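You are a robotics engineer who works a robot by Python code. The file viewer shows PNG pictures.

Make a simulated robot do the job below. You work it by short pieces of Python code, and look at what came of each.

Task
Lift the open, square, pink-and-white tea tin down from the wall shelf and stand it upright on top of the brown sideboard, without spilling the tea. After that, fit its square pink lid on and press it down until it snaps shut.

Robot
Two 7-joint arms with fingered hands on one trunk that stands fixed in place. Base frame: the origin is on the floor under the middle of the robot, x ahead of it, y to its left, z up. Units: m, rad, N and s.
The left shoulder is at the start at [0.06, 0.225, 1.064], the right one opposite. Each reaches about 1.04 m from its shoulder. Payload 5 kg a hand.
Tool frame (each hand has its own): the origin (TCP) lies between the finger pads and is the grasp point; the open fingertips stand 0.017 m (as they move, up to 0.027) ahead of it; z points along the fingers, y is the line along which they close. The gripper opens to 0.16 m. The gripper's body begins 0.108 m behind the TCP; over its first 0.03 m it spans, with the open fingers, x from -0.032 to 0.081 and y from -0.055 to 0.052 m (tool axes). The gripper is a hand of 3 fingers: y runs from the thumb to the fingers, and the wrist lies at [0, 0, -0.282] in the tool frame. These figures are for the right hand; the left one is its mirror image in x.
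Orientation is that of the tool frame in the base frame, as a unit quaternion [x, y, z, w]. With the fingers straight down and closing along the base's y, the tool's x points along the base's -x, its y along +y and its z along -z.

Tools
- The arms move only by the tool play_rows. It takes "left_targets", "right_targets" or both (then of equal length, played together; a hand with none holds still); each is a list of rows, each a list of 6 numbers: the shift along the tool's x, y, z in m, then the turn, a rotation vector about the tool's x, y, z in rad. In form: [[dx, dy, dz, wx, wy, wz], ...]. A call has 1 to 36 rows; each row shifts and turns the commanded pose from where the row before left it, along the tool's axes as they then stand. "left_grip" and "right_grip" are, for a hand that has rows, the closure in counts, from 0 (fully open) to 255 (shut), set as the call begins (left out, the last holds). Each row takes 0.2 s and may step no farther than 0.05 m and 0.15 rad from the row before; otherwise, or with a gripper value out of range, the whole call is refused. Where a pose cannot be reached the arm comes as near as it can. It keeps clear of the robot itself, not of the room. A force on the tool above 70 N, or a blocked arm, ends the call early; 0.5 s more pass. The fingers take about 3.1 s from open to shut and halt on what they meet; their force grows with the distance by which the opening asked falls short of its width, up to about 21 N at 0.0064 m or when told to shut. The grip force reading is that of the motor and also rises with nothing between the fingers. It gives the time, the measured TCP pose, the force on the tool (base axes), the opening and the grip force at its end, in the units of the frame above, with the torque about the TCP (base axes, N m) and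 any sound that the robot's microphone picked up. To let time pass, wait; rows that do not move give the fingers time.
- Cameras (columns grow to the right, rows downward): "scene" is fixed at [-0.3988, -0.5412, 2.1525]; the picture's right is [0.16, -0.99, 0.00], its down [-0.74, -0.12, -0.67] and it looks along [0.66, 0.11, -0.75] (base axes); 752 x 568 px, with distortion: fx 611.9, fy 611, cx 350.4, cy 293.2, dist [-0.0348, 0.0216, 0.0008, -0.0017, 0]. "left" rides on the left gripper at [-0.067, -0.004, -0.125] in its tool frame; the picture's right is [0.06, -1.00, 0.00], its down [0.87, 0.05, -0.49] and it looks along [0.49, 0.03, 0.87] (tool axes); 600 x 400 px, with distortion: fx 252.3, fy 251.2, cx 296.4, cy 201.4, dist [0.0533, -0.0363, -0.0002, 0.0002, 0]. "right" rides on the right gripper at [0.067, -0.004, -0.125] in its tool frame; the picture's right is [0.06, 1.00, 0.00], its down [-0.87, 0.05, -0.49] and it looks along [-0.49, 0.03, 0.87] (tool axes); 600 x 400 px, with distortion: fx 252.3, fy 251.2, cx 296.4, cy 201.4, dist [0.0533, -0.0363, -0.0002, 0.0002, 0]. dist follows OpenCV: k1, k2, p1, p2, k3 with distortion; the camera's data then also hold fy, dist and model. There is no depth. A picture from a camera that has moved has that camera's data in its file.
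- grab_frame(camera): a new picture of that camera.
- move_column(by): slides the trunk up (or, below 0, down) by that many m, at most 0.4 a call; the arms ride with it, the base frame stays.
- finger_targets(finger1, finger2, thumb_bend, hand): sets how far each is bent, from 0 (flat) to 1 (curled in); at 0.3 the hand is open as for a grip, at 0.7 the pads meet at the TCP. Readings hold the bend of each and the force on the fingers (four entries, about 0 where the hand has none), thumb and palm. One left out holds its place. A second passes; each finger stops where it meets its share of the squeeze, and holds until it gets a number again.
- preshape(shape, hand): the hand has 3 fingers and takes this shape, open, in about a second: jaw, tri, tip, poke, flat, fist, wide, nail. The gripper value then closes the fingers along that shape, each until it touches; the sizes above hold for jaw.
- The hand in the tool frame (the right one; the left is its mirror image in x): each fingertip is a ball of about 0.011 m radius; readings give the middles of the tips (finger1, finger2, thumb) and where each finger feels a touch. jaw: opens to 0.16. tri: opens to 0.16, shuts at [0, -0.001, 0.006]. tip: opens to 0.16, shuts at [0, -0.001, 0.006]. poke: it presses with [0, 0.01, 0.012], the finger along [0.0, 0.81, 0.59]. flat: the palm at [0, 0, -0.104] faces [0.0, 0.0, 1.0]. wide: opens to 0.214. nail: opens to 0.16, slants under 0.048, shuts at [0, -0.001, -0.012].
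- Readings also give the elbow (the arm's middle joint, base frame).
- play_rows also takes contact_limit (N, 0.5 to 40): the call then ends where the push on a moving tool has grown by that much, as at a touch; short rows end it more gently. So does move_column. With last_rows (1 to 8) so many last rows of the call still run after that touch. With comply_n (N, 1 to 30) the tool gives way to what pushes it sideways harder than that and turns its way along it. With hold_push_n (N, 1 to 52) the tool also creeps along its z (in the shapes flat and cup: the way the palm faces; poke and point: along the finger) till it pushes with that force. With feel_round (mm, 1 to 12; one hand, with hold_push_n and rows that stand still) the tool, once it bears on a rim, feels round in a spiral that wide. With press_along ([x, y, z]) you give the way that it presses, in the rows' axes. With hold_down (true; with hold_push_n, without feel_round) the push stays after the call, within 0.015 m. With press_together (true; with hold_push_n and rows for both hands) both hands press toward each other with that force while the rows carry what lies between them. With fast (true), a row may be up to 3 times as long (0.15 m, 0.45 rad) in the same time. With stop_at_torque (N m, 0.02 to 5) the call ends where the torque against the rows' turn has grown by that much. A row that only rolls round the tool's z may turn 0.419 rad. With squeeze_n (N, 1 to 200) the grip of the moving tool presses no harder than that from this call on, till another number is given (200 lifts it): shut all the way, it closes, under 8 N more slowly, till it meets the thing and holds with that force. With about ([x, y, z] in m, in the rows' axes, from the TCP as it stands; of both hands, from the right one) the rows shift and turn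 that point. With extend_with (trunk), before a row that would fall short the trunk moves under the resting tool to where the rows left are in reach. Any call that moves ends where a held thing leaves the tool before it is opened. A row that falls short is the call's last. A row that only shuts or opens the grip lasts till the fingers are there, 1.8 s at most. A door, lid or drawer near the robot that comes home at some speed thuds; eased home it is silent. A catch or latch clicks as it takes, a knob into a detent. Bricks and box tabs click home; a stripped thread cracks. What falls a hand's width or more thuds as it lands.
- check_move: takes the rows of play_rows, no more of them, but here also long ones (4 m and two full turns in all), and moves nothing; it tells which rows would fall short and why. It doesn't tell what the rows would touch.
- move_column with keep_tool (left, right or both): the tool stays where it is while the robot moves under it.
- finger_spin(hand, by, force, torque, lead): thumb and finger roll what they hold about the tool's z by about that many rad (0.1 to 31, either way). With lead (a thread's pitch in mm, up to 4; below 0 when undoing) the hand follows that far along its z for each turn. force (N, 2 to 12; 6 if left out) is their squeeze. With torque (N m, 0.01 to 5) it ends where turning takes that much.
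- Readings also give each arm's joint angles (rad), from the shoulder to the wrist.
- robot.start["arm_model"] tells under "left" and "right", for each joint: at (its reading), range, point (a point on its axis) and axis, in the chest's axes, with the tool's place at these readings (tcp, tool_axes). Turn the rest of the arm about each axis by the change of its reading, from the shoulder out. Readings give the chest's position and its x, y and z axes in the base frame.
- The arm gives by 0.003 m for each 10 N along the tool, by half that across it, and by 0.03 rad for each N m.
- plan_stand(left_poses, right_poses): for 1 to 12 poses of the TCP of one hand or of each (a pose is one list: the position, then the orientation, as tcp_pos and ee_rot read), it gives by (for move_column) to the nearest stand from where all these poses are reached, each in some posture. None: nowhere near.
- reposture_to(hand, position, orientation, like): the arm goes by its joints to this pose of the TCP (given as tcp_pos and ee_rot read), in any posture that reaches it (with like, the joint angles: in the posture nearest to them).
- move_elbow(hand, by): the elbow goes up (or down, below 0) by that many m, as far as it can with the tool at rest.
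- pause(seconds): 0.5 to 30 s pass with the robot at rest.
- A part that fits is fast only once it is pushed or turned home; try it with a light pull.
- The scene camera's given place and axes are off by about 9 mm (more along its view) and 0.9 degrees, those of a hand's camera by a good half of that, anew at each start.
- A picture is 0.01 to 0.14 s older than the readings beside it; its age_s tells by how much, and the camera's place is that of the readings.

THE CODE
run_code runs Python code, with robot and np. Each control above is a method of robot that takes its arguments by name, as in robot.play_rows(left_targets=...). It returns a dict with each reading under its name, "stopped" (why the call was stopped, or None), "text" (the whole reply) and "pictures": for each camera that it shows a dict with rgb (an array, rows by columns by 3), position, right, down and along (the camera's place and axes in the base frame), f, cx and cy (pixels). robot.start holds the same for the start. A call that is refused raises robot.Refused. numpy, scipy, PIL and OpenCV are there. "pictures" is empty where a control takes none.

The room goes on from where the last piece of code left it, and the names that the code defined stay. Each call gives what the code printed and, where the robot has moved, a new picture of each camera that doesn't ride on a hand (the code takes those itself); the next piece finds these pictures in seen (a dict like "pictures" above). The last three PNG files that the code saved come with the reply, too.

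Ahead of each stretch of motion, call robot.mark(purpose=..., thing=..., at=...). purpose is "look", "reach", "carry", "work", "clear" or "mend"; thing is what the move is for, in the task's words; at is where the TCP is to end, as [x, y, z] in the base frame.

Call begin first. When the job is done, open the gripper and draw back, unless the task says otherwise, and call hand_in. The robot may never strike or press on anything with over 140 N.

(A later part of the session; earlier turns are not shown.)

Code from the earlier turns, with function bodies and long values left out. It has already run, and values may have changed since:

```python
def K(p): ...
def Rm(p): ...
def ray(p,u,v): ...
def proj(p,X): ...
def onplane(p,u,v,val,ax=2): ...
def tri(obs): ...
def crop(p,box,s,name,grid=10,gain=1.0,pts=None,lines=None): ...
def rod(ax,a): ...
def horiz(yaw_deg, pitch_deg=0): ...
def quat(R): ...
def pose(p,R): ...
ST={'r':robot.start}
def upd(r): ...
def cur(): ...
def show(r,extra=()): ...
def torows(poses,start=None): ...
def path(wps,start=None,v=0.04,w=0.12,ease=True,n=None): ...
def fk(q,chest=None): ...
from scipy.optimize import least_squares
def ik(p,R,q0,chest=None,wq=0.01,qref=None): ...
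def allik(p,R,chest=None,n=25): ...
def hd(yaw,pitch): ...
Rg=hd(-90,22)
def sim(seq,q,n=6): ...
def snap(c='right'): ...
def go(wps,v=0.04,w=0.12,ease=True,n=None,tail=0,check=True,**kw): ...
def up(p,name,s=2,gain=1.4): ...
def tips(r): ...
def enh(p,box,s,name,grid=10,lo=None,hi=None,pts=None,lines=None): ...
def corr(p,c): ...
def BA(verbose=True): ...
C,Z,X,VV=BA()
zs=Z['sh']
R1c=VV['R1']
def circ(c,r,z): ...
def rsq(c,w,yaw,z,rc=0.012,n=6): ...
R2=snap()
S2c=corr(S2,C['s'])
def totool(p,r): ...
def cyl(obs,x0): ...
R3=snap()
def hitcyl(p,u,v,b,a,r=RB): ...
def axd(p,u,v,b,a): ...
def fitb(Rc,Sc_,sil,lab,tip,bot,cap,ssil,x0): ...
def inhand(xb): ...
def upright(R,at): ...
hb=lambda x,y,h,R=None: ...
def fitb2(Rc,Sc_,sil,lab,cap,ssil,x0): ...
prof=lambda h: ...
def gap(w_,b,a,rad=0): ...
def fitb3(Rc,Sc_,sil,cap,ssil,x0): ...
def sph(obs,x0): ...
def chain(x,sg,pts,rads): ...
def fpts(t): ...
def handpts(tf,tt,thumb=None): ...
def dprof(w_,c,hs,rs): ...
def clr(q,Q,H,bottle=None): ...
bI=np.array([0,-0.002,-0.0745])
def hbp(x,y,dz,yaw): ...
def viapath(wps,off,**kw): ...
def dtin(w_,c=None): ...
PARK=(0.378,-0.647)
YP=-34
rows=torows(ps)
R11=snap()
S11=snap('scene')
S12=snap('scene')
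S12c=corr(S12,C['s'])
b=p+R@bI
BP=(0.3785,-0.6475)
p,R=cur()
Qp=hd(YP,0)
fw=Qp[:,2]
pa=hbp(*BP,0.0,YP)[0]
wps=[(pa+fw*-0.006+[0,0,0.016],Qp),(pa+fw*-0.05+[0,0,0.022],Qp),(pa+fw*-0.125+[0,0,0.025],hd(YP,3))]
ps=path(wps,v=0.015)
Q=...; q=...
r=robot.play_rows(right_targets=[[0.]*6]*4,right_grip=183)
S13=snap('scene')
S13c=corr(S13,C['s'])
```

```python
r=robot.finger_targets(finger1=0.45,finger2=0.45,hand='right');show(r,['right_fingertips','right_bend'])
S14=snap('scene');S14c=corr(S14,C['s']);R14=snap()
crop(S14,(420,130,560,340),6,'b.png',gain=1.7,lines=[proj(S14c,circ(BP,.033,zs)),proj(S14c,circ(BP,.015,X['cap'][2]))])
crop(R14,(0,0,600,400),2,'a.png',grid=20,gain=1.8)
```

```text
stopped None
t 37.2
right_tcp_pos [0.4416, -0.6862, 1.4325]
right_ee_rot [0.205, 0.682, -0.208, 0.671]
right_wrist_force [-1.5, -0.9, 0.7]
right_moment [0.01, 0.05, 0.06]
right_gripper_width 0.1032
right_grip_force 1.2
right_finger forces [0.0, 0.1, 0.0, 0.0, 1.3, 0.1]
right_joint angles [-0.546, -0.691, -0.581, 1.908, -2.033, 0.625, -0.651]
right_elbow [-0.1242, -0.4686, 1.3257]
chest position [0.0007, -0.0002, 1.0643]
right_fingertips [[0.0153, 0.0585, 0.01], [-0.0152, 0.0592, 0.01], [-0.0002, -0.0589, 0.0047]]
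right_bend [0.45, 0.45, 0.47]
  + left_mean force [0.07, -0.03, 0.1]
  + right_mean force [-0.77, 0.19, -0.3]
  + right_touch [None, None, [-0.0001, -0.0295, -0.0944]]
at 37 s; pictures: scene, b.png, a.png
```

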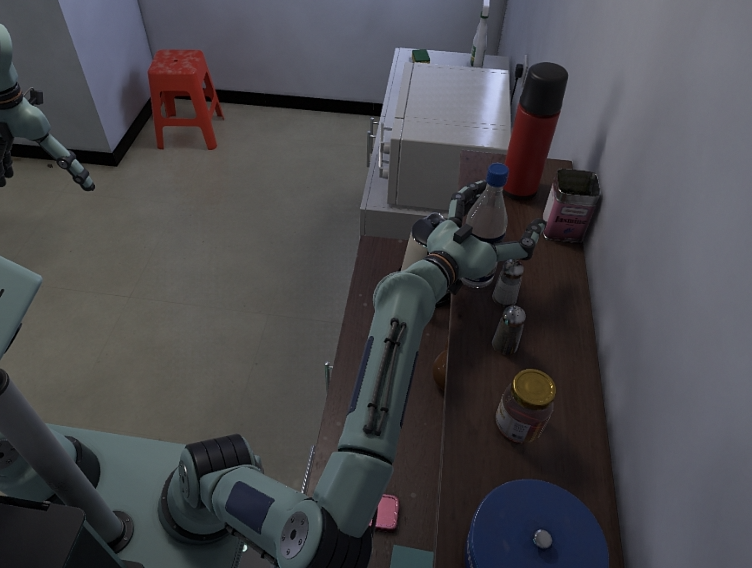

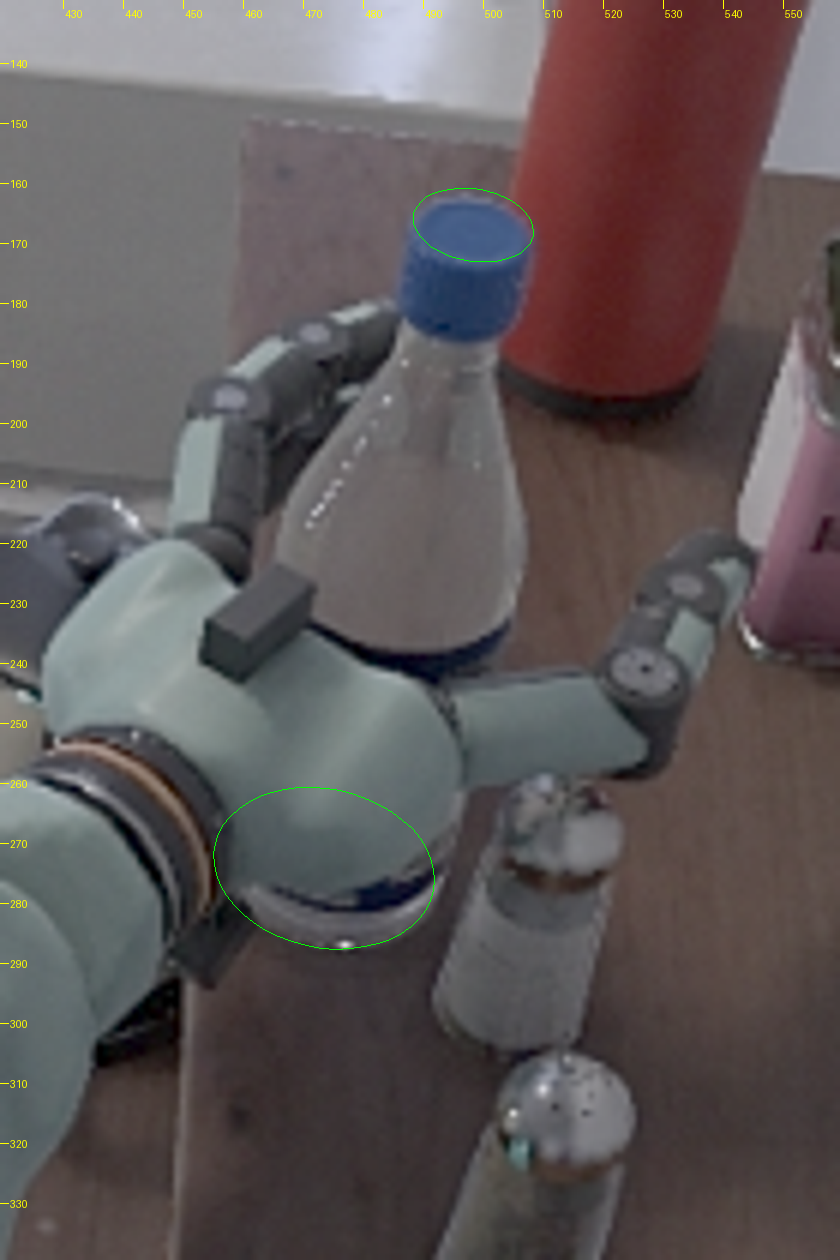

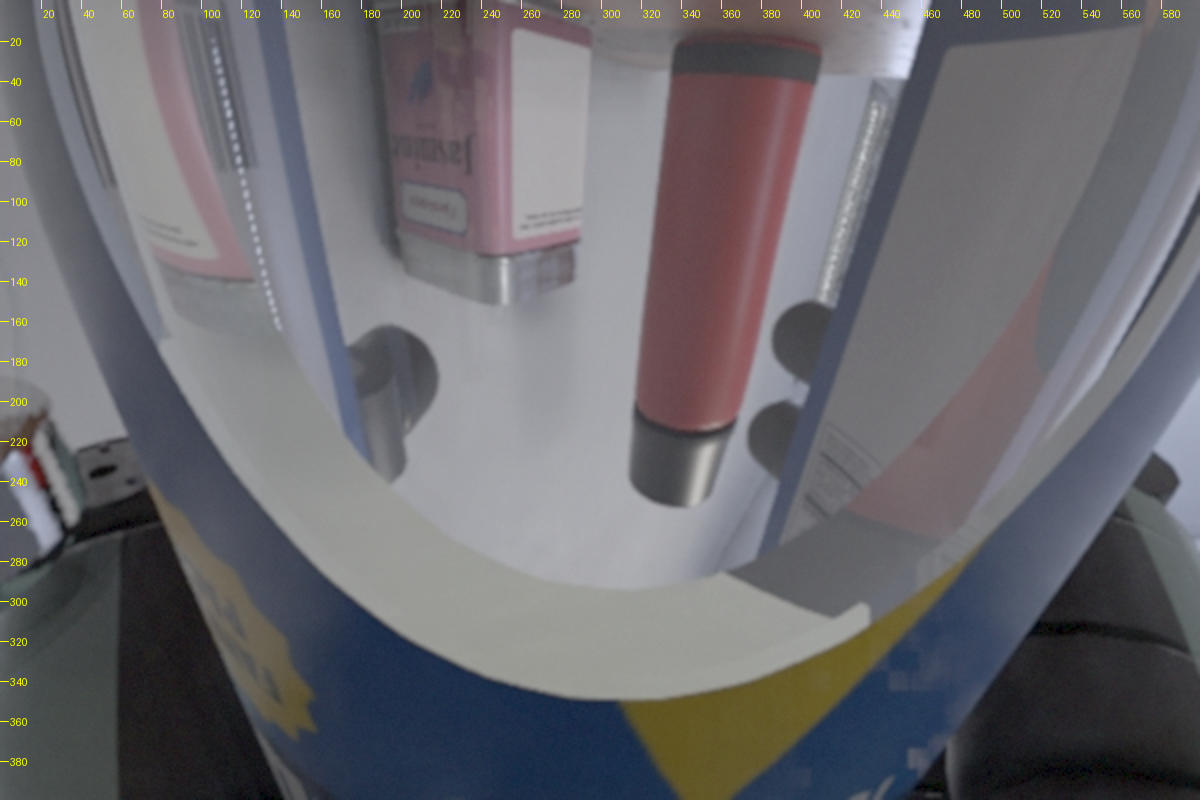

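```python
BP=(0.3765,-0.647)
p,R=cur()
PT0=np.array([0.503,-0.625,zs+0.085])
wps=[(p+fw*-0.002+[0,0,0.018],Qp),(p+fw*-0.05+[0,0,0.026],Qp),(p+fw*-0.118+[0,0.004,0.028],hd(-40,4)),
     (np.array([0.355,-0.56,1.455]),hd(-60,10)),(np.array([0.45,-0.555,1.44]),hd(-82,18)),(PT0,Rg)]
ps=path(wps,v=0.022,w=0.09)
H=handpts(.059,.059)
for q,Q in ps: print(q.round(3),clr(q,Q,H,BP))
rows=torows(ps);print(len(rows),robot.check_move(right_targets=rows)['text'])
qq=np.array(ST['r']['right_joint angles'])
for q,Q in ps[::2]:
    qq,e=ik(q,Q,qq,wq=0.02);print(qq.round(2),fk(qq)[2][3].round(2))
```

```text
[ 0.441 -0.686  1.44 ] {'salt': 10, 'pep': 59, 'flask': 127, 'shelf': 30, 'wall': 103, 'bottle': -1}
[ 0.438 -0.684  1.453] {'salt': 19, 'pep': 61, 'flask': 131, 'shelf': 42, 'wall': 105, 'bottle': 1}
[ 0.42  -0.672  1.457] {'salt': 21, 'pep': 62, 'flask': 152, 'shelf': 46, 'wall': 117, 'bottle': 13}
[ 0.402 -0.66   1.458] {'salt': 24, 'pep': 62, 'flask': 174, 'shelf': 48, 'wall': 129, 'bottle': 17}
[ 0.384 -0.648  1.459] {'salt': 28, 'pep': 57, 'flask': 194, 'shelf': 54, 'wall': 141, 'bottle': 14}
[ 0.365 -0.638  1.46 ] {'salt': 31, 'pep': 51, 'flask': 214, 'shelf': 63, 'wall': 153, 'bottle': 15}
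[ 0.348 -0.625  1.46 ] {'salt': 38, 'pep': 54, 'flask': 233, 'shelf': 75, 'wall': 166, 'bottle': 22}
[ 0.344 -0.608  1.46 ] {'salt': 48, 'pep': 67, 'flask': 241, 'shelf': 94, 'wall': 186, 'bottle': 25}
[ 0.346 -0.591  1.459] {'salt': 61, 'pep': 81, 'flask': 244, 'shelf': 116, 'wall': 206, 'bottle': 28}
[ 0.349 -0.575  1.458] {'salt': 75, 'pep': 96, 'flask': 247, 'shelf': 117, 'wall': 226, 'bottle': 34}
[ 0.352 -0.563  1.456] {'salt': 87, 'pep': 108, 'flask': 246, 'shelf': 116, 'wall': 241, 'bottle': 41}
[ 0.359 -0.559  1.454] {'salt': 92, 'pep': 115, 'flask': 239, 'shelf': 115, 'wall': 249, 'bottle': 43}
[ 0.375 -0.557  1.452] {'salt': 95, 'pep': 126, 'flask': 223, 'shelf': 113, 'wall': 255, 'bottle': 37}
[ 0.397 -0.556  1.449] {'salt': 99, 'pep': 142, 'flask': 205, 'shelf': 111, 'wall': 260, 'bottle': 30}
[ 0.418 -0.556  1.446] {'salt': 106, 'pep': 158, 'flask': 188, 'shelf': 109, 'wall': 265, 'bottle': 28}
[ 0.439 -0.555  1.442] {'salt': 115, 'pep': 175, 'flask': 171, 'shelf': 107, 'wall': 269, 'bottle': 32}
[ 0.459 -0.557  1.437] {'salt': 124, 'pep': 190, 'flask': 155, 'shelf': 99, 'wall': 271, 'bottle': 37}
[ 0.475 -0.57   1.431] {'salt': 122, 'pep': 195, 'flask': 133, 'shelf': 87, 'wall': 261, 'bottle': 34}
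[ 0.486 -0.587  1.425] {'salt': 117, 'pep': 197, 'flask': 111, 'shelf': 74, 'wall': 245, 'bottle': 29}
[ 0.496 -0.606  1.419] {'salt': 111, 'pep': 197, 'flask': 89, 'shelf': 64, 'wall': 226, 'bottle': 25}
[ 0.501 -0.618  1.416] {'salt': 108, 'pep': 196, 'flask': 74, 'shelf': 60, 'wall': 212, 'bottle': 24}
[ 0.503 -0.625  1.414] {'salt': 106, 'pep': 196, 'flask': 67, 'shelf': 58, 'wall': 205, 'bottle': 24}
22 every row is in reach
right fingertips at the last pose, as now bent (base frame): [[0.562, -0.63, 1.397], [0.562, -0.641, 1.425], [0.444, -0.63, 1.412]]
[-0.54 -0.68 -0.57  1.89 -2.01  0.63 -0.67] [-0.12 -0.47  1.33]
[-0.5  -0.72 -0.49  1.9  -1.95  0.67 -0.73] [-0.14 -0.46  1.33]
[-0.42 -0.77 -0.37  1.96 -1.89  0.75 -0.8 ] [-0.17 -0.44  1.32]
[-0.32 -0.81 -0.23  2.01 -1.84  0.88 -0.85] [-0.19 -0.42  1.32]
[-0.18 -0.72 -0.06  2.04 -1.9   1.09 -0.74] [-0.17 -0.38  1.36]
[-0.03 -0.61  0.13  2.02 -1.95  1.34 -0.67] [-0.14 -0.35  1.39]
[ 0.09 -0.45  0.26  1.92 -2.01  1.57 -0.66] [-0.08 -0.33  1.43]
[ 0.18 -0.24  0.37  1.76 -2.12  1.81 -0.69] [ 0.   -0.34  1.45]
[ 0.17 -0.03  0.41  1.56 -2.3   2.09 -0.8 ] [ 0.09 -0.35  1.45]
[ 0.19  0.08  0.38  1.42 -2.33  2.11 -0.82] [ 0.13 -0.36  1.44]
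[ 0.23  0.14  0.36  1.32 -2.31  2.08 -0.83] [ 0.15 -0.37  1.43]
at 37 s; pictures: scene
```

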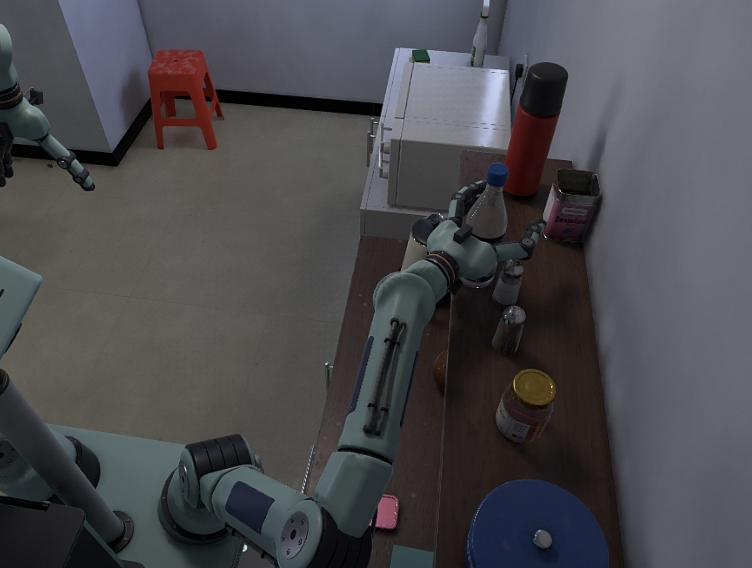

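```python
robot.mark(purpose='reach',thing='tea tin',at=PT0.tolist())
r=robot.play_rows(right_targets=rows);show(r,['right_fingertips','right_bend'])
r15=r;R15=snap();S15=snap('scene')
crop(R15,(0,0,600,400),2,'a.png',grid=20,gain=1.5)
crop(R15,(270,40,400,210),7,'b.png',gain=1.5)
crop(S15,(530,155,610,255),11,'c.png',gain=1.6)
```

```text
stopped None
t 42.0
right_tcp_pos [0.5022, -0.627, 1.4143]
right_ee_rot [0.588, 0.585, -0.394, 0.396]
right_wrist_force [0.3, -1.5, -0.2]
right_moment [-0.04, -0.05, -0.02]
right_gripper_width 0.1047
right_grip_force 0.0
right_finger forces [0.0, 0.0, 0.0, 0.0, 0.0, 0.0]
right_joint angles [0.393, 0.169, 0.548, 1.29, -2.374, 2.119, -0.855]
right_elbow [0.1609, -0.3769, 1.4233]
chest position [0.0009, -0.0003, 1.0643]
right_fingertips [[0.0154, 0.0596, 0.0062], [-0.0151, 0.0612, 0.0071], [-0.0002, -0.0589, 0.0047]]
right_bend [0.45, 0.45, 0.46]
  + right joints allow a turn about the tool's z of [4.014, -2.094]
at 42 s; pictures: scene, a.png, b.png, c.png
```

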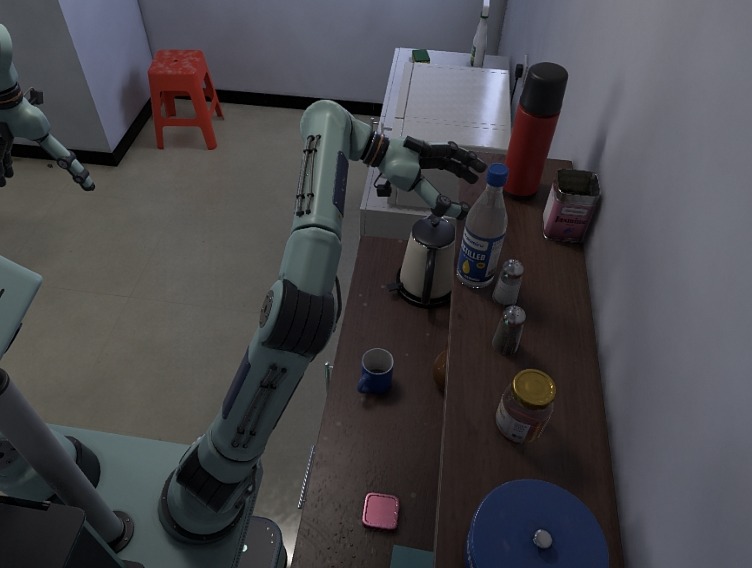

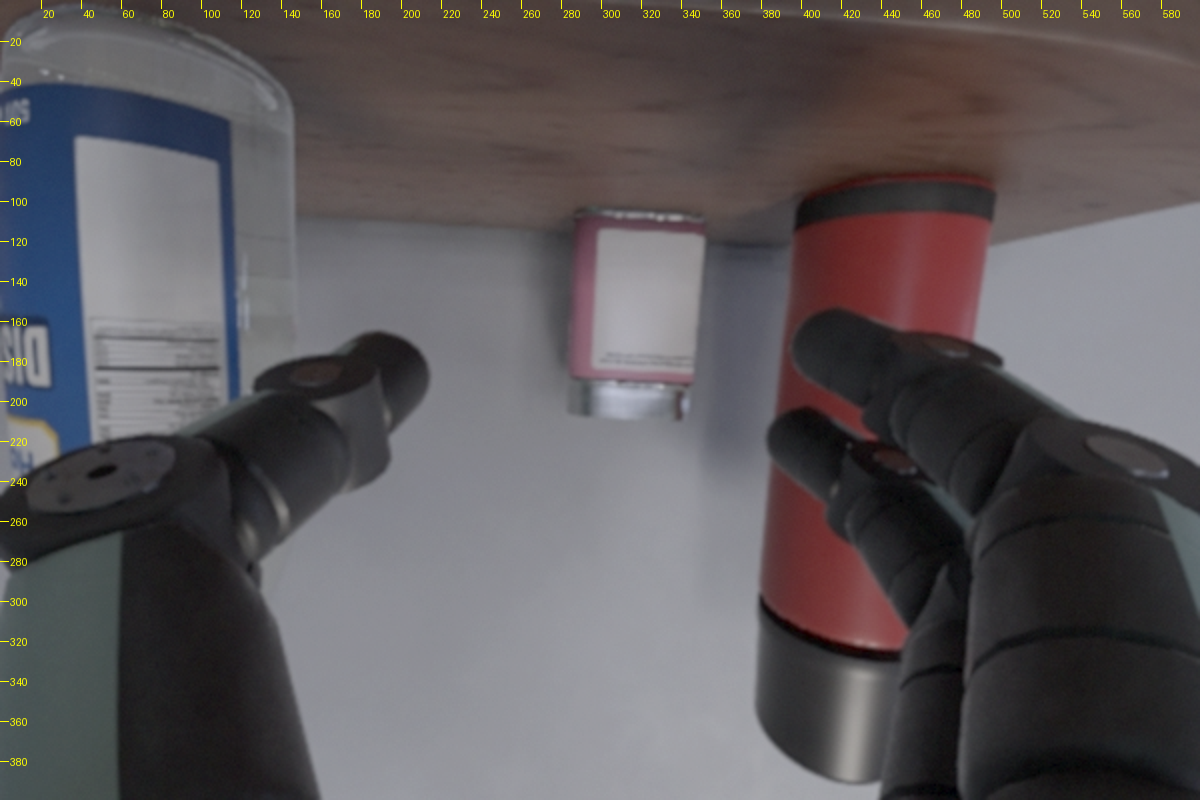

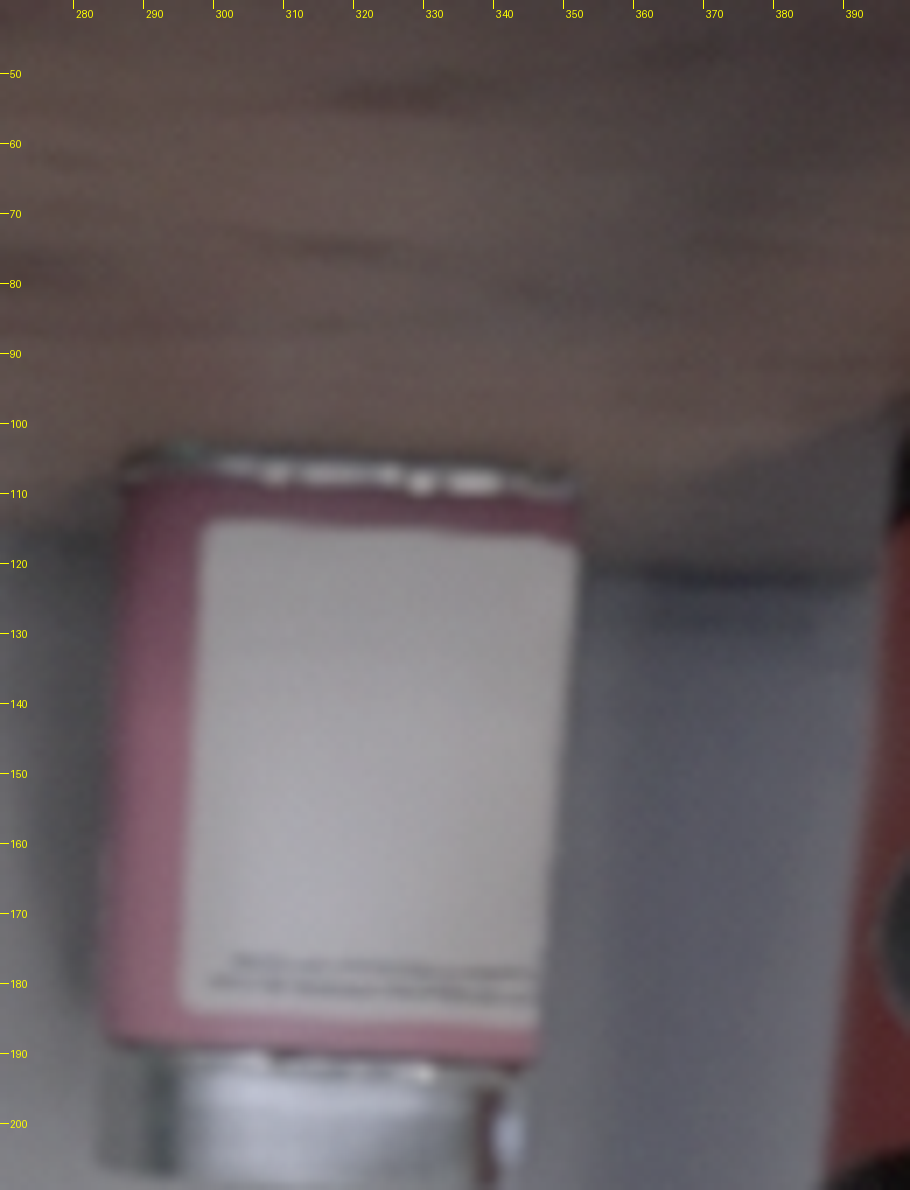

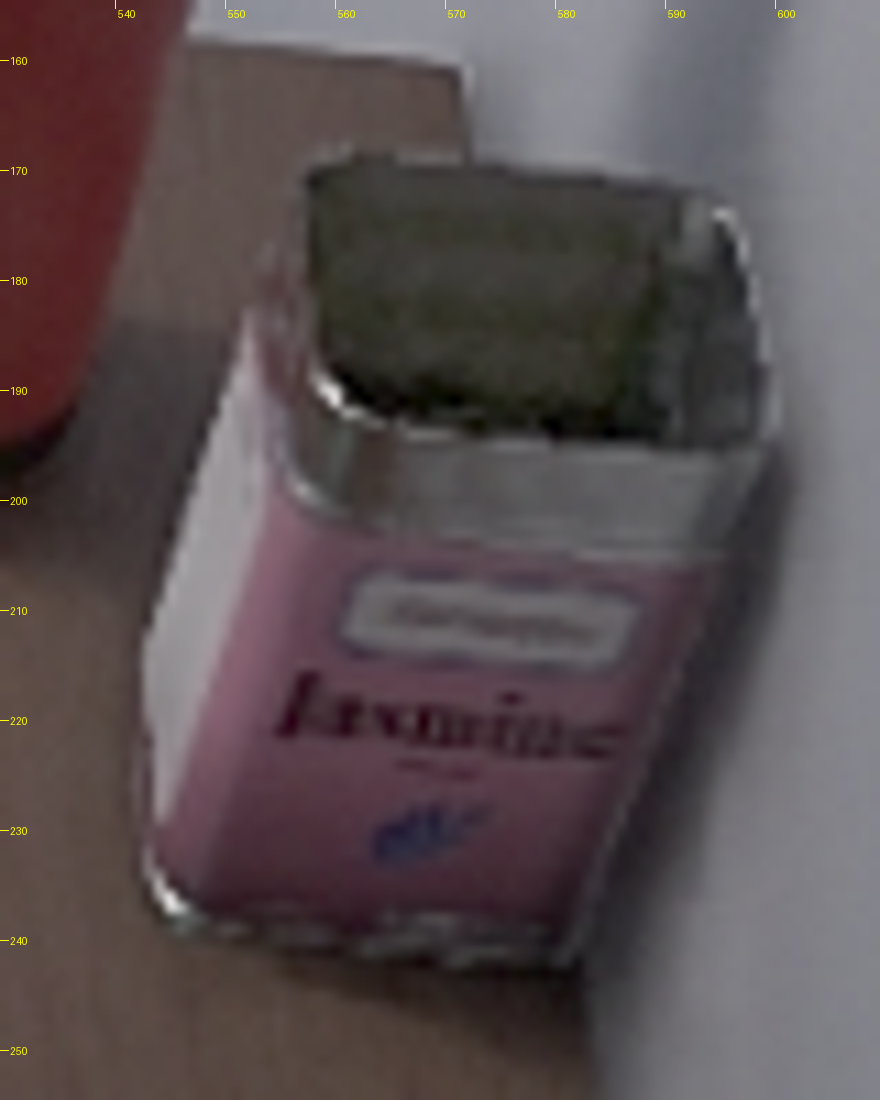

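```python
R15c=corr(R15,C['r']);S15c=corr(S15,C['s']);R2c=corr(R2,C['r']);R3c=corr(R3,C['r'])
def sild(p,u,v,c,w,yaw,rc=0.012):
    d=ray(p,u,v)[:2];d/=np.linalg.norm(d);n=np.array([-d[1],d[0]]);s=(np.array(c)-p['position'][:2])@n
    e1=np.array([np.cos(yaw),np.sin(yaw)]);e2=np.array([-e1[1],e1[0]])
    return abs(s)-((w/2-rc)*(abs(n@e1)+abs(n@e2))+rc)
obs=[(R15c,287,115),(R15c,283.8,185),(R15c,352.3,118),(R15c,346.5,188),(R2c,424.5,70),(R2c,410.5,175),(R1c,346,88),(R1c,341.7,140),(S15c,542.5,213),(S15c,552,183),(S15c,595.5,207),(S15c,582,239)]
def f(x): return np.array([sild(p,u,v,x[:2],x[2],0) for p,u,v in obs])*1000
s=least_squares(f,[.527,-.814,.073]);print(s.x,s.fun.round(1))
for u,v in [(298,103.5),(345,106)]: print('base',onplane(R15c,u,v,zs))
for u,v in [(300,189.5),(340,192),(300,208),(335,209.5)]: print('top',onplane(R15c,u,v,s.x[1]+s.x[2]/2,1))
print('wall',onplane(R15c,270,116,zs),onplane(R15c,370,122.5,zs))
print('flask',cyl([(R2c,506,65),(R2c,493,160),(R1c,375,80),(R1c,436,78),(R15c,396,115),(R15c,380,290),(R15c,496,110),(S2c,500,182),(S2c,512,125),(S2c,556,122)],[.63,-.72,.038]))
print('flask cap',cyl([(R15c,379,302),(R15c,377.5,350),(R1c,362.5,217),(R1c,362,250),(R1c,410,255),(S2c,517,108),(S2c,560.5,108)],[.63,-.72,.038]))
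print('bottle',cyl([(R15c,146.5,60),(R15c,148,140),(S15c,457.5,268),(S15c,497,262)],[.377,-.647,.033]))
tc=s.x[:2];tw=s.x[2]
M=[rsq(tc,tw,0,zs),rsq(tc,tw,0,zs+.096),rsq(tc,tw-.002,0,zs+.116)]
crop(S15,(530,155,610,255),9,'c.png',gain=1.6,lines=[proj(S15c,m) for m in M])
crop(R15,(270,90,370,220),7,'b.png',gain=1.5,lines=[proj(R15c,m) for m in M])
```

```text
[ 0.5266 -0.8133  0.0741] [-0.2  0.1 -0.5 -0.7  1.1  0.  -0.   0.2 -0.2  0.   0.5 -0.4]
base [ 0.5013 -0.7779  1.3286]
base [ 0.5521 -0.7777  1.3286]
top [ 0.5082 -0.7763  1.4213]
top [ 0.5535 -0.7763  1.422 ]
top [ 0.5093 -0.7763  1.4424]
top [ 0.5493 -0.7763  1.4423]
wall [ 0.4649 -0.8543  1.3286] [ 0.6057 -0.863   1.3286]
flask (array([ 0.6311, -0.7302,  0.0378]), array([ 0.1, -0.4,  0.3,  0.3,  0.9, -0.4,  0.3, -1.8,  1.1, -0.4]))
flask cap (array([ 0.6313, -0.7307,  0.0358]), array([ 1.5, -1.3,  0.8, -2.9, -1.9,  2. ,  1.7]))
bottle (array([ 0.3757, -0.6494,  0.0322]), array([ 0.3, -0.3, -0. ,  0. ]))
at 42 s; pictures: c.png, b.png
```

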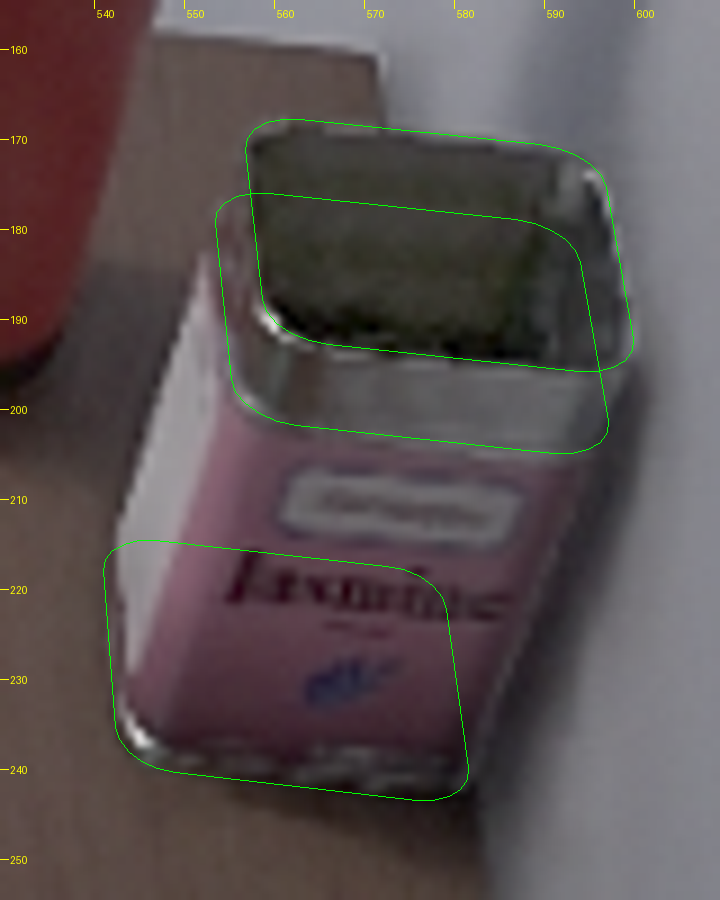

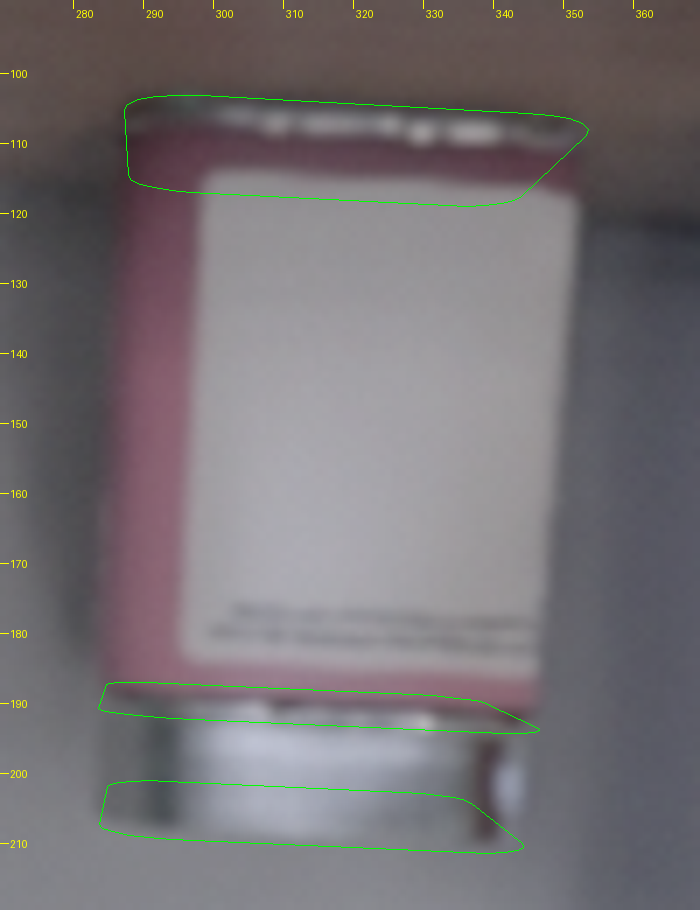

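```python
TIN=np.array([0.5266,-0.8133]);TW=0.0741;BP=(0.376,-0.648)
def allc(q,Q,H):
    c=clr(q,Q,H,BP);c['tin']=round(1000*(dtin(q+H[:,:3]@Q.T)-H[:,3]).min());return c
for tf,tt in [(.091,.026),(.084,.026),(.07,.026)]:
  print('fingers',tf,tt)
  H=handpts(tf,tt)
  for y in [-0.68,-0.70,-0.72,-0.74,-0.76,-0.78,-0.795,-0.806]:
    o=[]
    for yaw in [-94,-90,-86,-82]:
        best=None;Q=hd(yaw,22)
        for x in np.arange(0.474,0.53,0.002):
            c=allc(np.array([x,y,zs+0.066]),Q,H);m=min(c['tin'],c['flask'],c['bottle'])
            if best is None or m>best[0]: best=(m,round(float(x),3))
        o.append((yaw,)+best)
    print(' ',y,o)
```

```text
fingers 0.091 0.026
  -0.68 [(-94, 12, 0.49), (-90, 11, 0.494), (-86, 11, 0.498), (-82, 13, 0.504)]
  -0.7 [(-94, 6, 0.488), (-90, 5, 0.49), (-86, 4, 0.492), (-82, 5, 0.496)]
  -0.72 [(-94, 5, 0.484), (-90, 5, 0.486), (-86, 4, 0.486), (-82, 3, 0.488)]
  -0.74 [(-94, 11, 0.48), (-90, 10, 0.482), (-86, 7, 0.482), (-82, 5, 0.484)]
  -0.76 [(-94, 5, 0.488), (-90, 8, 0.486), (-86, 10, 0.484), (-82, 6, 0.488)]
  -0.78 [(-94, 6, 0.494), (-90, 7, 0.492), (-86, 8, 0.492), (-82, 7, 0.494)]
  -0.795 [(-94, 5, 0.496), (-90, 7, 0.498), (-86, 7, 0.496), (-82, 8, 0.496)]
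  -0.806 [(-94, 5, 0.5), (-90, 5, 0.5), (-86, 4, 0.498), (-82, 5, 0.498)]
fingers 0.084 0.026
  -0.68 [(-94, 14, 0.492), (-90, 14, 0.498), (-86, 14, 0.502), (-82, 15, 0.506)]
  -0.7 [(-94, 9, 0.492), (-90, 7, 0.492), (-86, 7, 0.496), (-82, 7, 0.498)]
  -0.72 [(-94, 9, 0.488), (-90, 8, 0.49), (-86, 8, 0.49), (-82, 6, 0.492)]
  -0.74 [(-94, 12, 0.484), (-90, 12, 0.484), (-86, 11, 0.486), (-82, 8, 0.488)]
  -0.76 [(-94, 4, 0.494), (-90, 7, 0.492), (-86, 9, 0.49), (-82, 9, 0.492)]
  -0.78 [(-94, 4, 0.496), (-90, 5, 0.496), (-86, 6, 0.496), (-82, 7, 0.496)]
  -0.795 [(-94, 4, 0.498), (-90, 5, 0.498), (-86, 5, 0.498), (-82, 6, 0.498)]
  -0.806 [(-94, 4, 0.5), (-90, 4, 0.5), (-86, 4, 0.5), (-82, 4, 0.5)]
fingers 0.07 0.026
  -0.68 [(-94, 21, 0.5), (-90, 20, 0.504), (-86, 19, 0.508), (-82, 20, 0.512)]
  -0.7 [(-94, 16, 0.498), (-90, 15, 0.5), (-86, 14, 0.502), (-82, 13, 0.504)]
  -0.72 [(-94, 14, 0.494), (-90, 14, 0.496), (-86, 13, 0.496), (-82, 13, 0.498)]
  -0.74 [(-94, 11, 0.492), (-90, 15, 0.488), (-86, 15, 0.49), (-82, 14, 0.494)]
  -0.76 [(-94, 0, 0.502), (-90, 3, 0.502), (-86, 6, 0.5), (-82, 9, 0.498)]
  -0.78 [(-94, -4, 0.502), (-90, -1, 0.504), (-86, 0, 0.504), (-82, 0, 0.504)]
  -0.795 [(-94, -4, 0.502), (-90, -1, 0.504), (-86, -1, 0.504), (-82, -1, 0.504)]
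  -0.806 [(-94, -2, 0.504), (-90, -1, 0.504), (-86, -1, 0.504), (-82, -1, 0.504)]
at 42 s; pictures: none, as the robot has not moved
```

```python
zt=zs+0.066
wps=[(np.array([0.508,-0.685,zt+0.006]),Rg),(np.array([0.499,-0.72,zt+0.001]),Rg),(np.array([0.4845,-0.743,zt]),Rg)]
ps=path(wps,v=0.012)
for i,(q,Q) in enumerate(ps):
    t=max(0.027,0.06-0.005*i);print(q.round(3),round(t,3),allc(q,Q,handpts(t,t)))
print([allc(*ps[-1],handpts(t,.027)) for t in [.05,.07,.091]])
rows=torows(ps);assert robot.check_move(right_targets=rows)['text'].startswith('every')
robot.mark(purpose='reach',thing='tea tin',at=[0.4985,-0.806,zt])
r=robot.play_rows(right_targets=rows,right_grip=200);show(r,['right_fingertips','right_bend'])
p,R=cur();c=allc(p,R,handpts(.091,.027));print(c)
if r['stopped'] is None and c['flask']>=6:
    r=robot.finger_targets(finger1=0.3,finger2=0.3,thumb_bend=0.61,hand='right');show(r,['right_fingertips','right_bend'])
r16=r;R16=snap();S16=snap('scene')
crop(R16,(0,0,600,400),2,'a.png',grid=20,gain=1.7)
crop(S16,(450,110,620,270),6,'c.png',gain=1.7)
```

```text
[ 0.503 -0.63   1.413] 0.06 {'salt': 103, 'pep': 194, 'flask': 62, 'shelf': 58, 'wall': 199, 'bottle': 22, 'tin': 124}
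[ 0.505 -0.638  1.411] 0.055 {'salt': 106, 'pep': 196, 'flask': 59, 'shelf': 56, 'wall': 192, 'bottle': 24, 'tin': 117}
[ 0.507 -0.648  1.408] 0.05 {'salt': 106, 'pep': 197, 'flask': 54, 'shelf': 53, 'wall': 181, 'bottle': 26, 'tin': 106}
[ 0.507 -0.659  1.406] 0.045 {'salt': 105, 'pep': 196, 'flask': 50, 'shelf': 50, 'wall': 171, 'bottle': 24, 'tin': 95}
[ 0.508 -0.67   1.403] 0.04 {'salt': 103, 'pep': 193, 'flask': 47, 'shelf': 48, 'wall': 160, 'bottle': 21, 'tin': 84}
[ 0.508 -0.681  1.401] 0.035 {'salt': 100, 'pep': 191, 'flask': 45, 'shelf': 46, 'wall': 148, 'bottle': 19, 'tin': 73}
[ 0.507 -0.692  1.399] 0.03 {'salt': 96, 'pep': 190, 'flask': 43, 'shelf': 44, 'wall': 137, 'bottle': 20, 'tin': 62}
[ 0.505 -0.703  1.397] 0.027 {'salt': 91, 'pep': 186, 'flask': 41, 'shelf': 42, 'wall': 127, 'bottle': 19, 'tin': 51}
[ 0.501 -0.714  1.396] 0.027 {'salt': 84, 'pep': 181, 'flask': 38, 'shelf': 40, 'wall': 116, 'bottle': 17, 'tin': 40}
[ 0.497 -0.724  1.395] 0.027 {'salt': 77, 'pep': 175, 'flask': 36, 'shelf': 39, 'wall': 105, 'bottle': 17, 'tin': 30}
[ 0.491 -0.734  1.395] 0.027 {'salt': 70, 'pep': 168, 'flask': 36, 'shelf': 35, 'wall': 96, 'bottle': 16, 'tin': 20}
[ 0.487 -0.74   1.395] 0.027 {'salt': 64, 'pep': 164, 'flask': 38, 'shelf': 34, 'wall': 90, 'bottle': 14, 'tin': 14}
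[ 0.484 -0.743  1.395] 0.027 {'salt': 62, 'pep': 161, 'flask': 39, 'shelf': 34, 'wall': 87, 'bottle': 13, 'tin': 11}
[{'salt': 62, 'pep': 161, 'flask': 31, 'shelf': 34, 'wall': 87, 'bottle': 13, 'tin': 11}, {'salt': 62, 'pep': 161, 'flask': 21, 'shelf': 34, 'wall': 87, 'bottle': 13, 'tin': 11}, {'salt': 62, 'pep': 161, 'flask': 8, 'shelf': 34, 'wall': 87, 'bottle': 13, 'tin': 19}]
stopped None
t 45.0
right_tcp_pos [0.4846, -0.7426, 1.3966]
right_ee_rot [0.587, 0.585, -0.394, 0.397]
right_wrist_force [-0.2, 0.4, -0.4]
right_moment [0.02, 0.03, 0.05]
right_gripper_width 0.0366
right_grip_force 0.1
right_finger forces [0.0, 0.0, 0.0, 0.0, 0.0, 0.0]
right_joint angles [0.627, 0.157, 0.508, 1.237, -2.121, 1.731, -0.73]
right_elbow [0.1499, -0.3983, 1.4182]
chest position [0.0008, -0.0002, 1.0643]
right_fingertips [[0.0157, 0.0282, 0.0057], [-0.0156, 0.028, 0.0067], [-0.0005, -0.0301, 0.0045]]
right_bend [0.61, 0.61, 0.61]
  + right joints allow a turn about the tool's z of [4.014, -2.269]
{'salt': 62, 'pep': 162, 'flask': 8, 'shelf': 35, 'wall': 87, 'bottle': 13, 'tin': 19}
stopped None
t 46.3
right_tcp_pos [0.4847, -0.7424, 1.3966]
right_ee_rot [0.587, 0.585, -0.394, 0.397]
right_wrist_force [0.3, -0.5, 0.8]
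right_moment [0.02, -0.03, 0.0]
right_gripper_width 0.0833
right_grip_force 0.1
right_finger forces [0.1, 0.1, 0.0, 0.0, 0.0, 0.0]
right_joint angles [0.627, 0.157, 0.508, 1.237, -2.121, 1.731, -0.728]
right_elbow [0.1499, -0.3983, 1.4182]
chest position [0.0009, -0.0002, 1.0643]
right_fingertips [[0.015, 0.0673, 0.0084], [-0.015, 0.0681, 0.008], [-0.0004, -0.0298, 0.0055]]
right_bend [0.41, 0.41, 0.61]
  + left_mean force [-0.19, -0.03, 0.16]
  + right_mean force [-0.02, 0.3, 0.14]
at 46 s; pictures: scene, a.png, c.png
```

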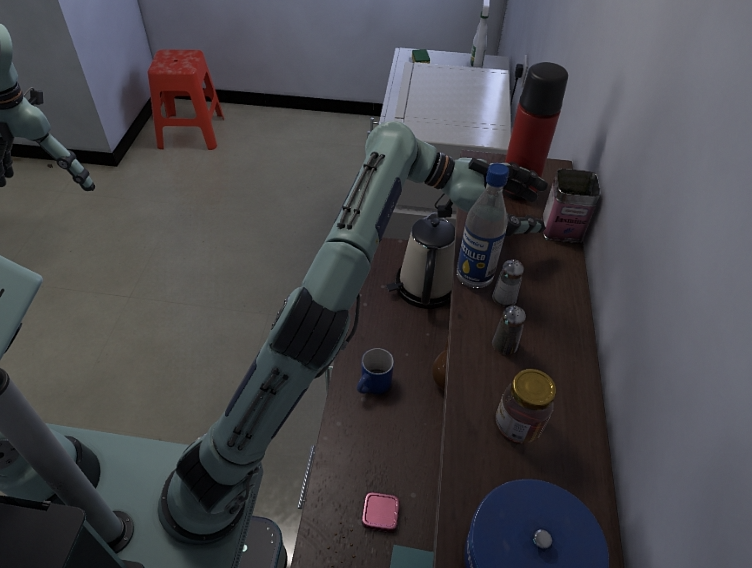

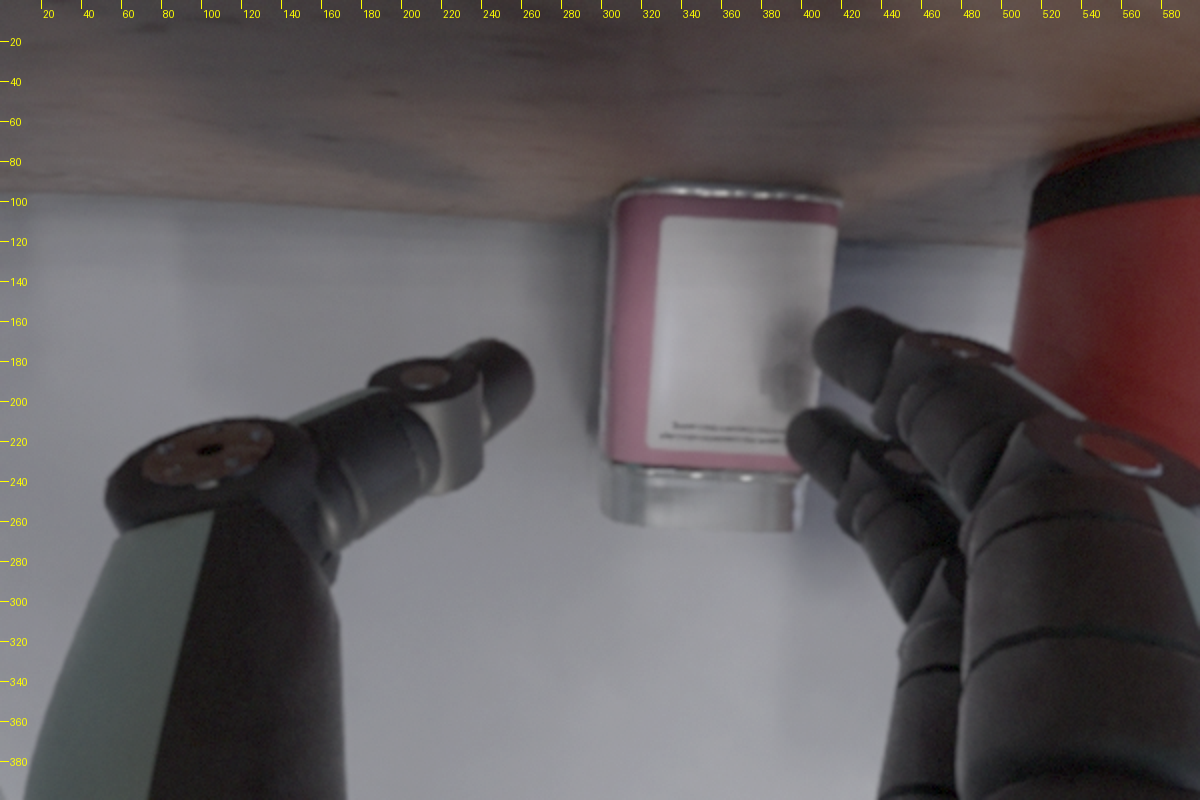

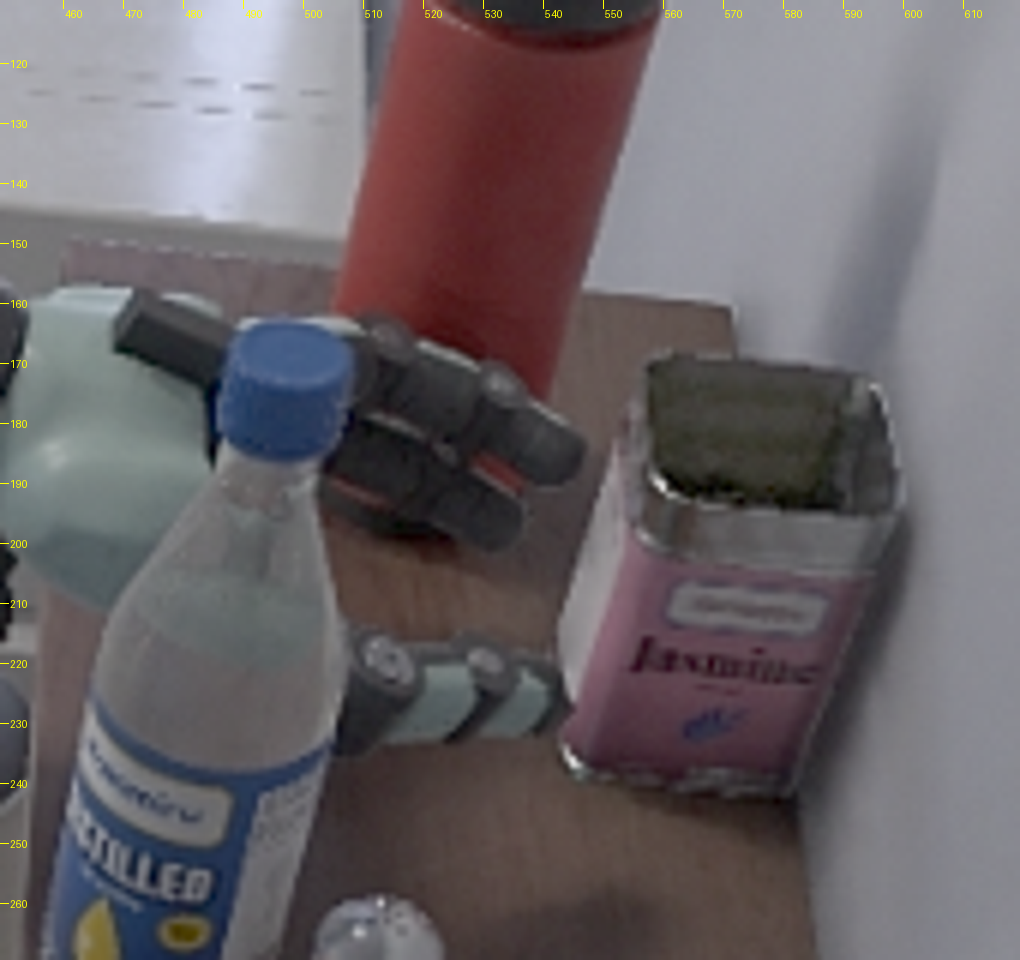

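```python
R16b=snap();R16c=corr(R16b,C['r'])
obs2=obs+[(R16c,305.5,110),(R16c,299.5,225),(R16c,420.5,105),(R16c,414.5,150)]
s=least_squares(lambda x:np.array([sild(p,u,v,x[:2],x[2],0) for p,u,v in obs2])*1000,[.527,-.814,.073]);print(s.x,s.fun.round(1))
d=ray(R16c,514,115);print('flask edge',cyl([(R16c,514,115),(R16c,507,165),(R2c,506,65),(R1c,375,80),(R1c,436,78),(R15c,396,115),(R15c,496,110),(S2c,500,182),(S2c,512,125),(S2c,556,122)],[.63,-.72,.038]))
p,R=cur();H=handpts(.091,.029);w_=p+H[:,:3]@R.T
crop(R16b,(200,40,600,340),3,'a.png',grid=20,gain=1.7,pts=proj(R16c,w_[:54]),lines=[proj(R16c,rsq(TIN,TW,0,zs+h)) for h in [0,.0935]])
```

```text
[ 0.5267 -0.8133  0.0741] [-0.   0.2 -0.7 -0.9  0.9 -0.1 -0.2 -0.  -0.3 -0.   0.6 -0.4 -0.1 -0.3
  0.7  0.4]
flask edge (array([ 0.6311, -0.73  ,  0.0377]), array([-0.5, -0.9,  0.3,  0.4,  0.3,  1. ,  0.3, -1.8,  1.1, -0.2]))
at 46 s; pictures: a.png
```

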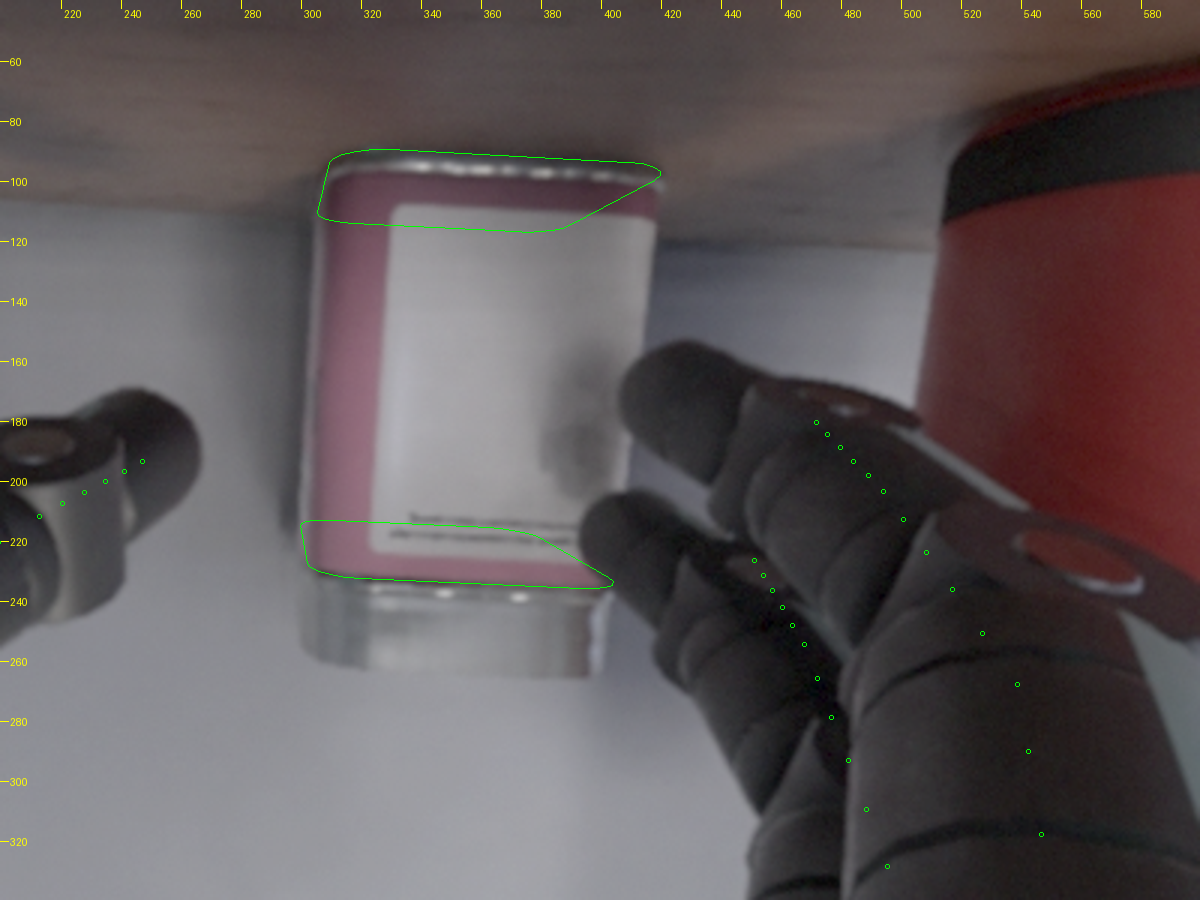

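```python
r=robot.pause(seconds=0.5);show(r,['right_fingertips','right_bend'])
R16b=snap();R16c=corr(R16b,C['r'])
p,R=cur();H=handpts(.091,.029);w_=p+H[:,:3]@R.T
crop(R16b,(200,40,600,340),3,'a.png',grid=20,gain=1.7,pts=proj(R16c,w_[:54]))
```

```text
stopped None
t 46.8
right_tcp_pos [0.4847, -0.7424, 1.3966]
right_ee_rot [0.587, 0.585, -0.394, 0.397]
right_wrist_force [-0.3, 0.7, 0.1]
right_moment [0.06, -0.01, -0.04]
right_gripper_width 0.09
right_grip_force 0.0
right_finger forces [0.1, 0.1, 0.0, 0.0, 0.0, 0.0]
right_joint angles [0.627, 0.157, 0.508, 1.237, -2.121, 1.731, -0.728]
right_elbow [0.1499, -0.3983, 1.4182]
chest position [0.0009, -0.0002, 1.0643]
right_fingertips [[0.0143, 0.0738, 0.0079], [-0.0148, 0.0764, 0.0077], [-0.0004, -0.0298, 0.0055]]
right_bend [0.38, 0.37, 0.61]
  + left_mean force [-0.11, 0.04, 0.1]
  + right_mean force [-0.11, 0.06, 0.02]
at 47 s; pictures: scene, a.png
```

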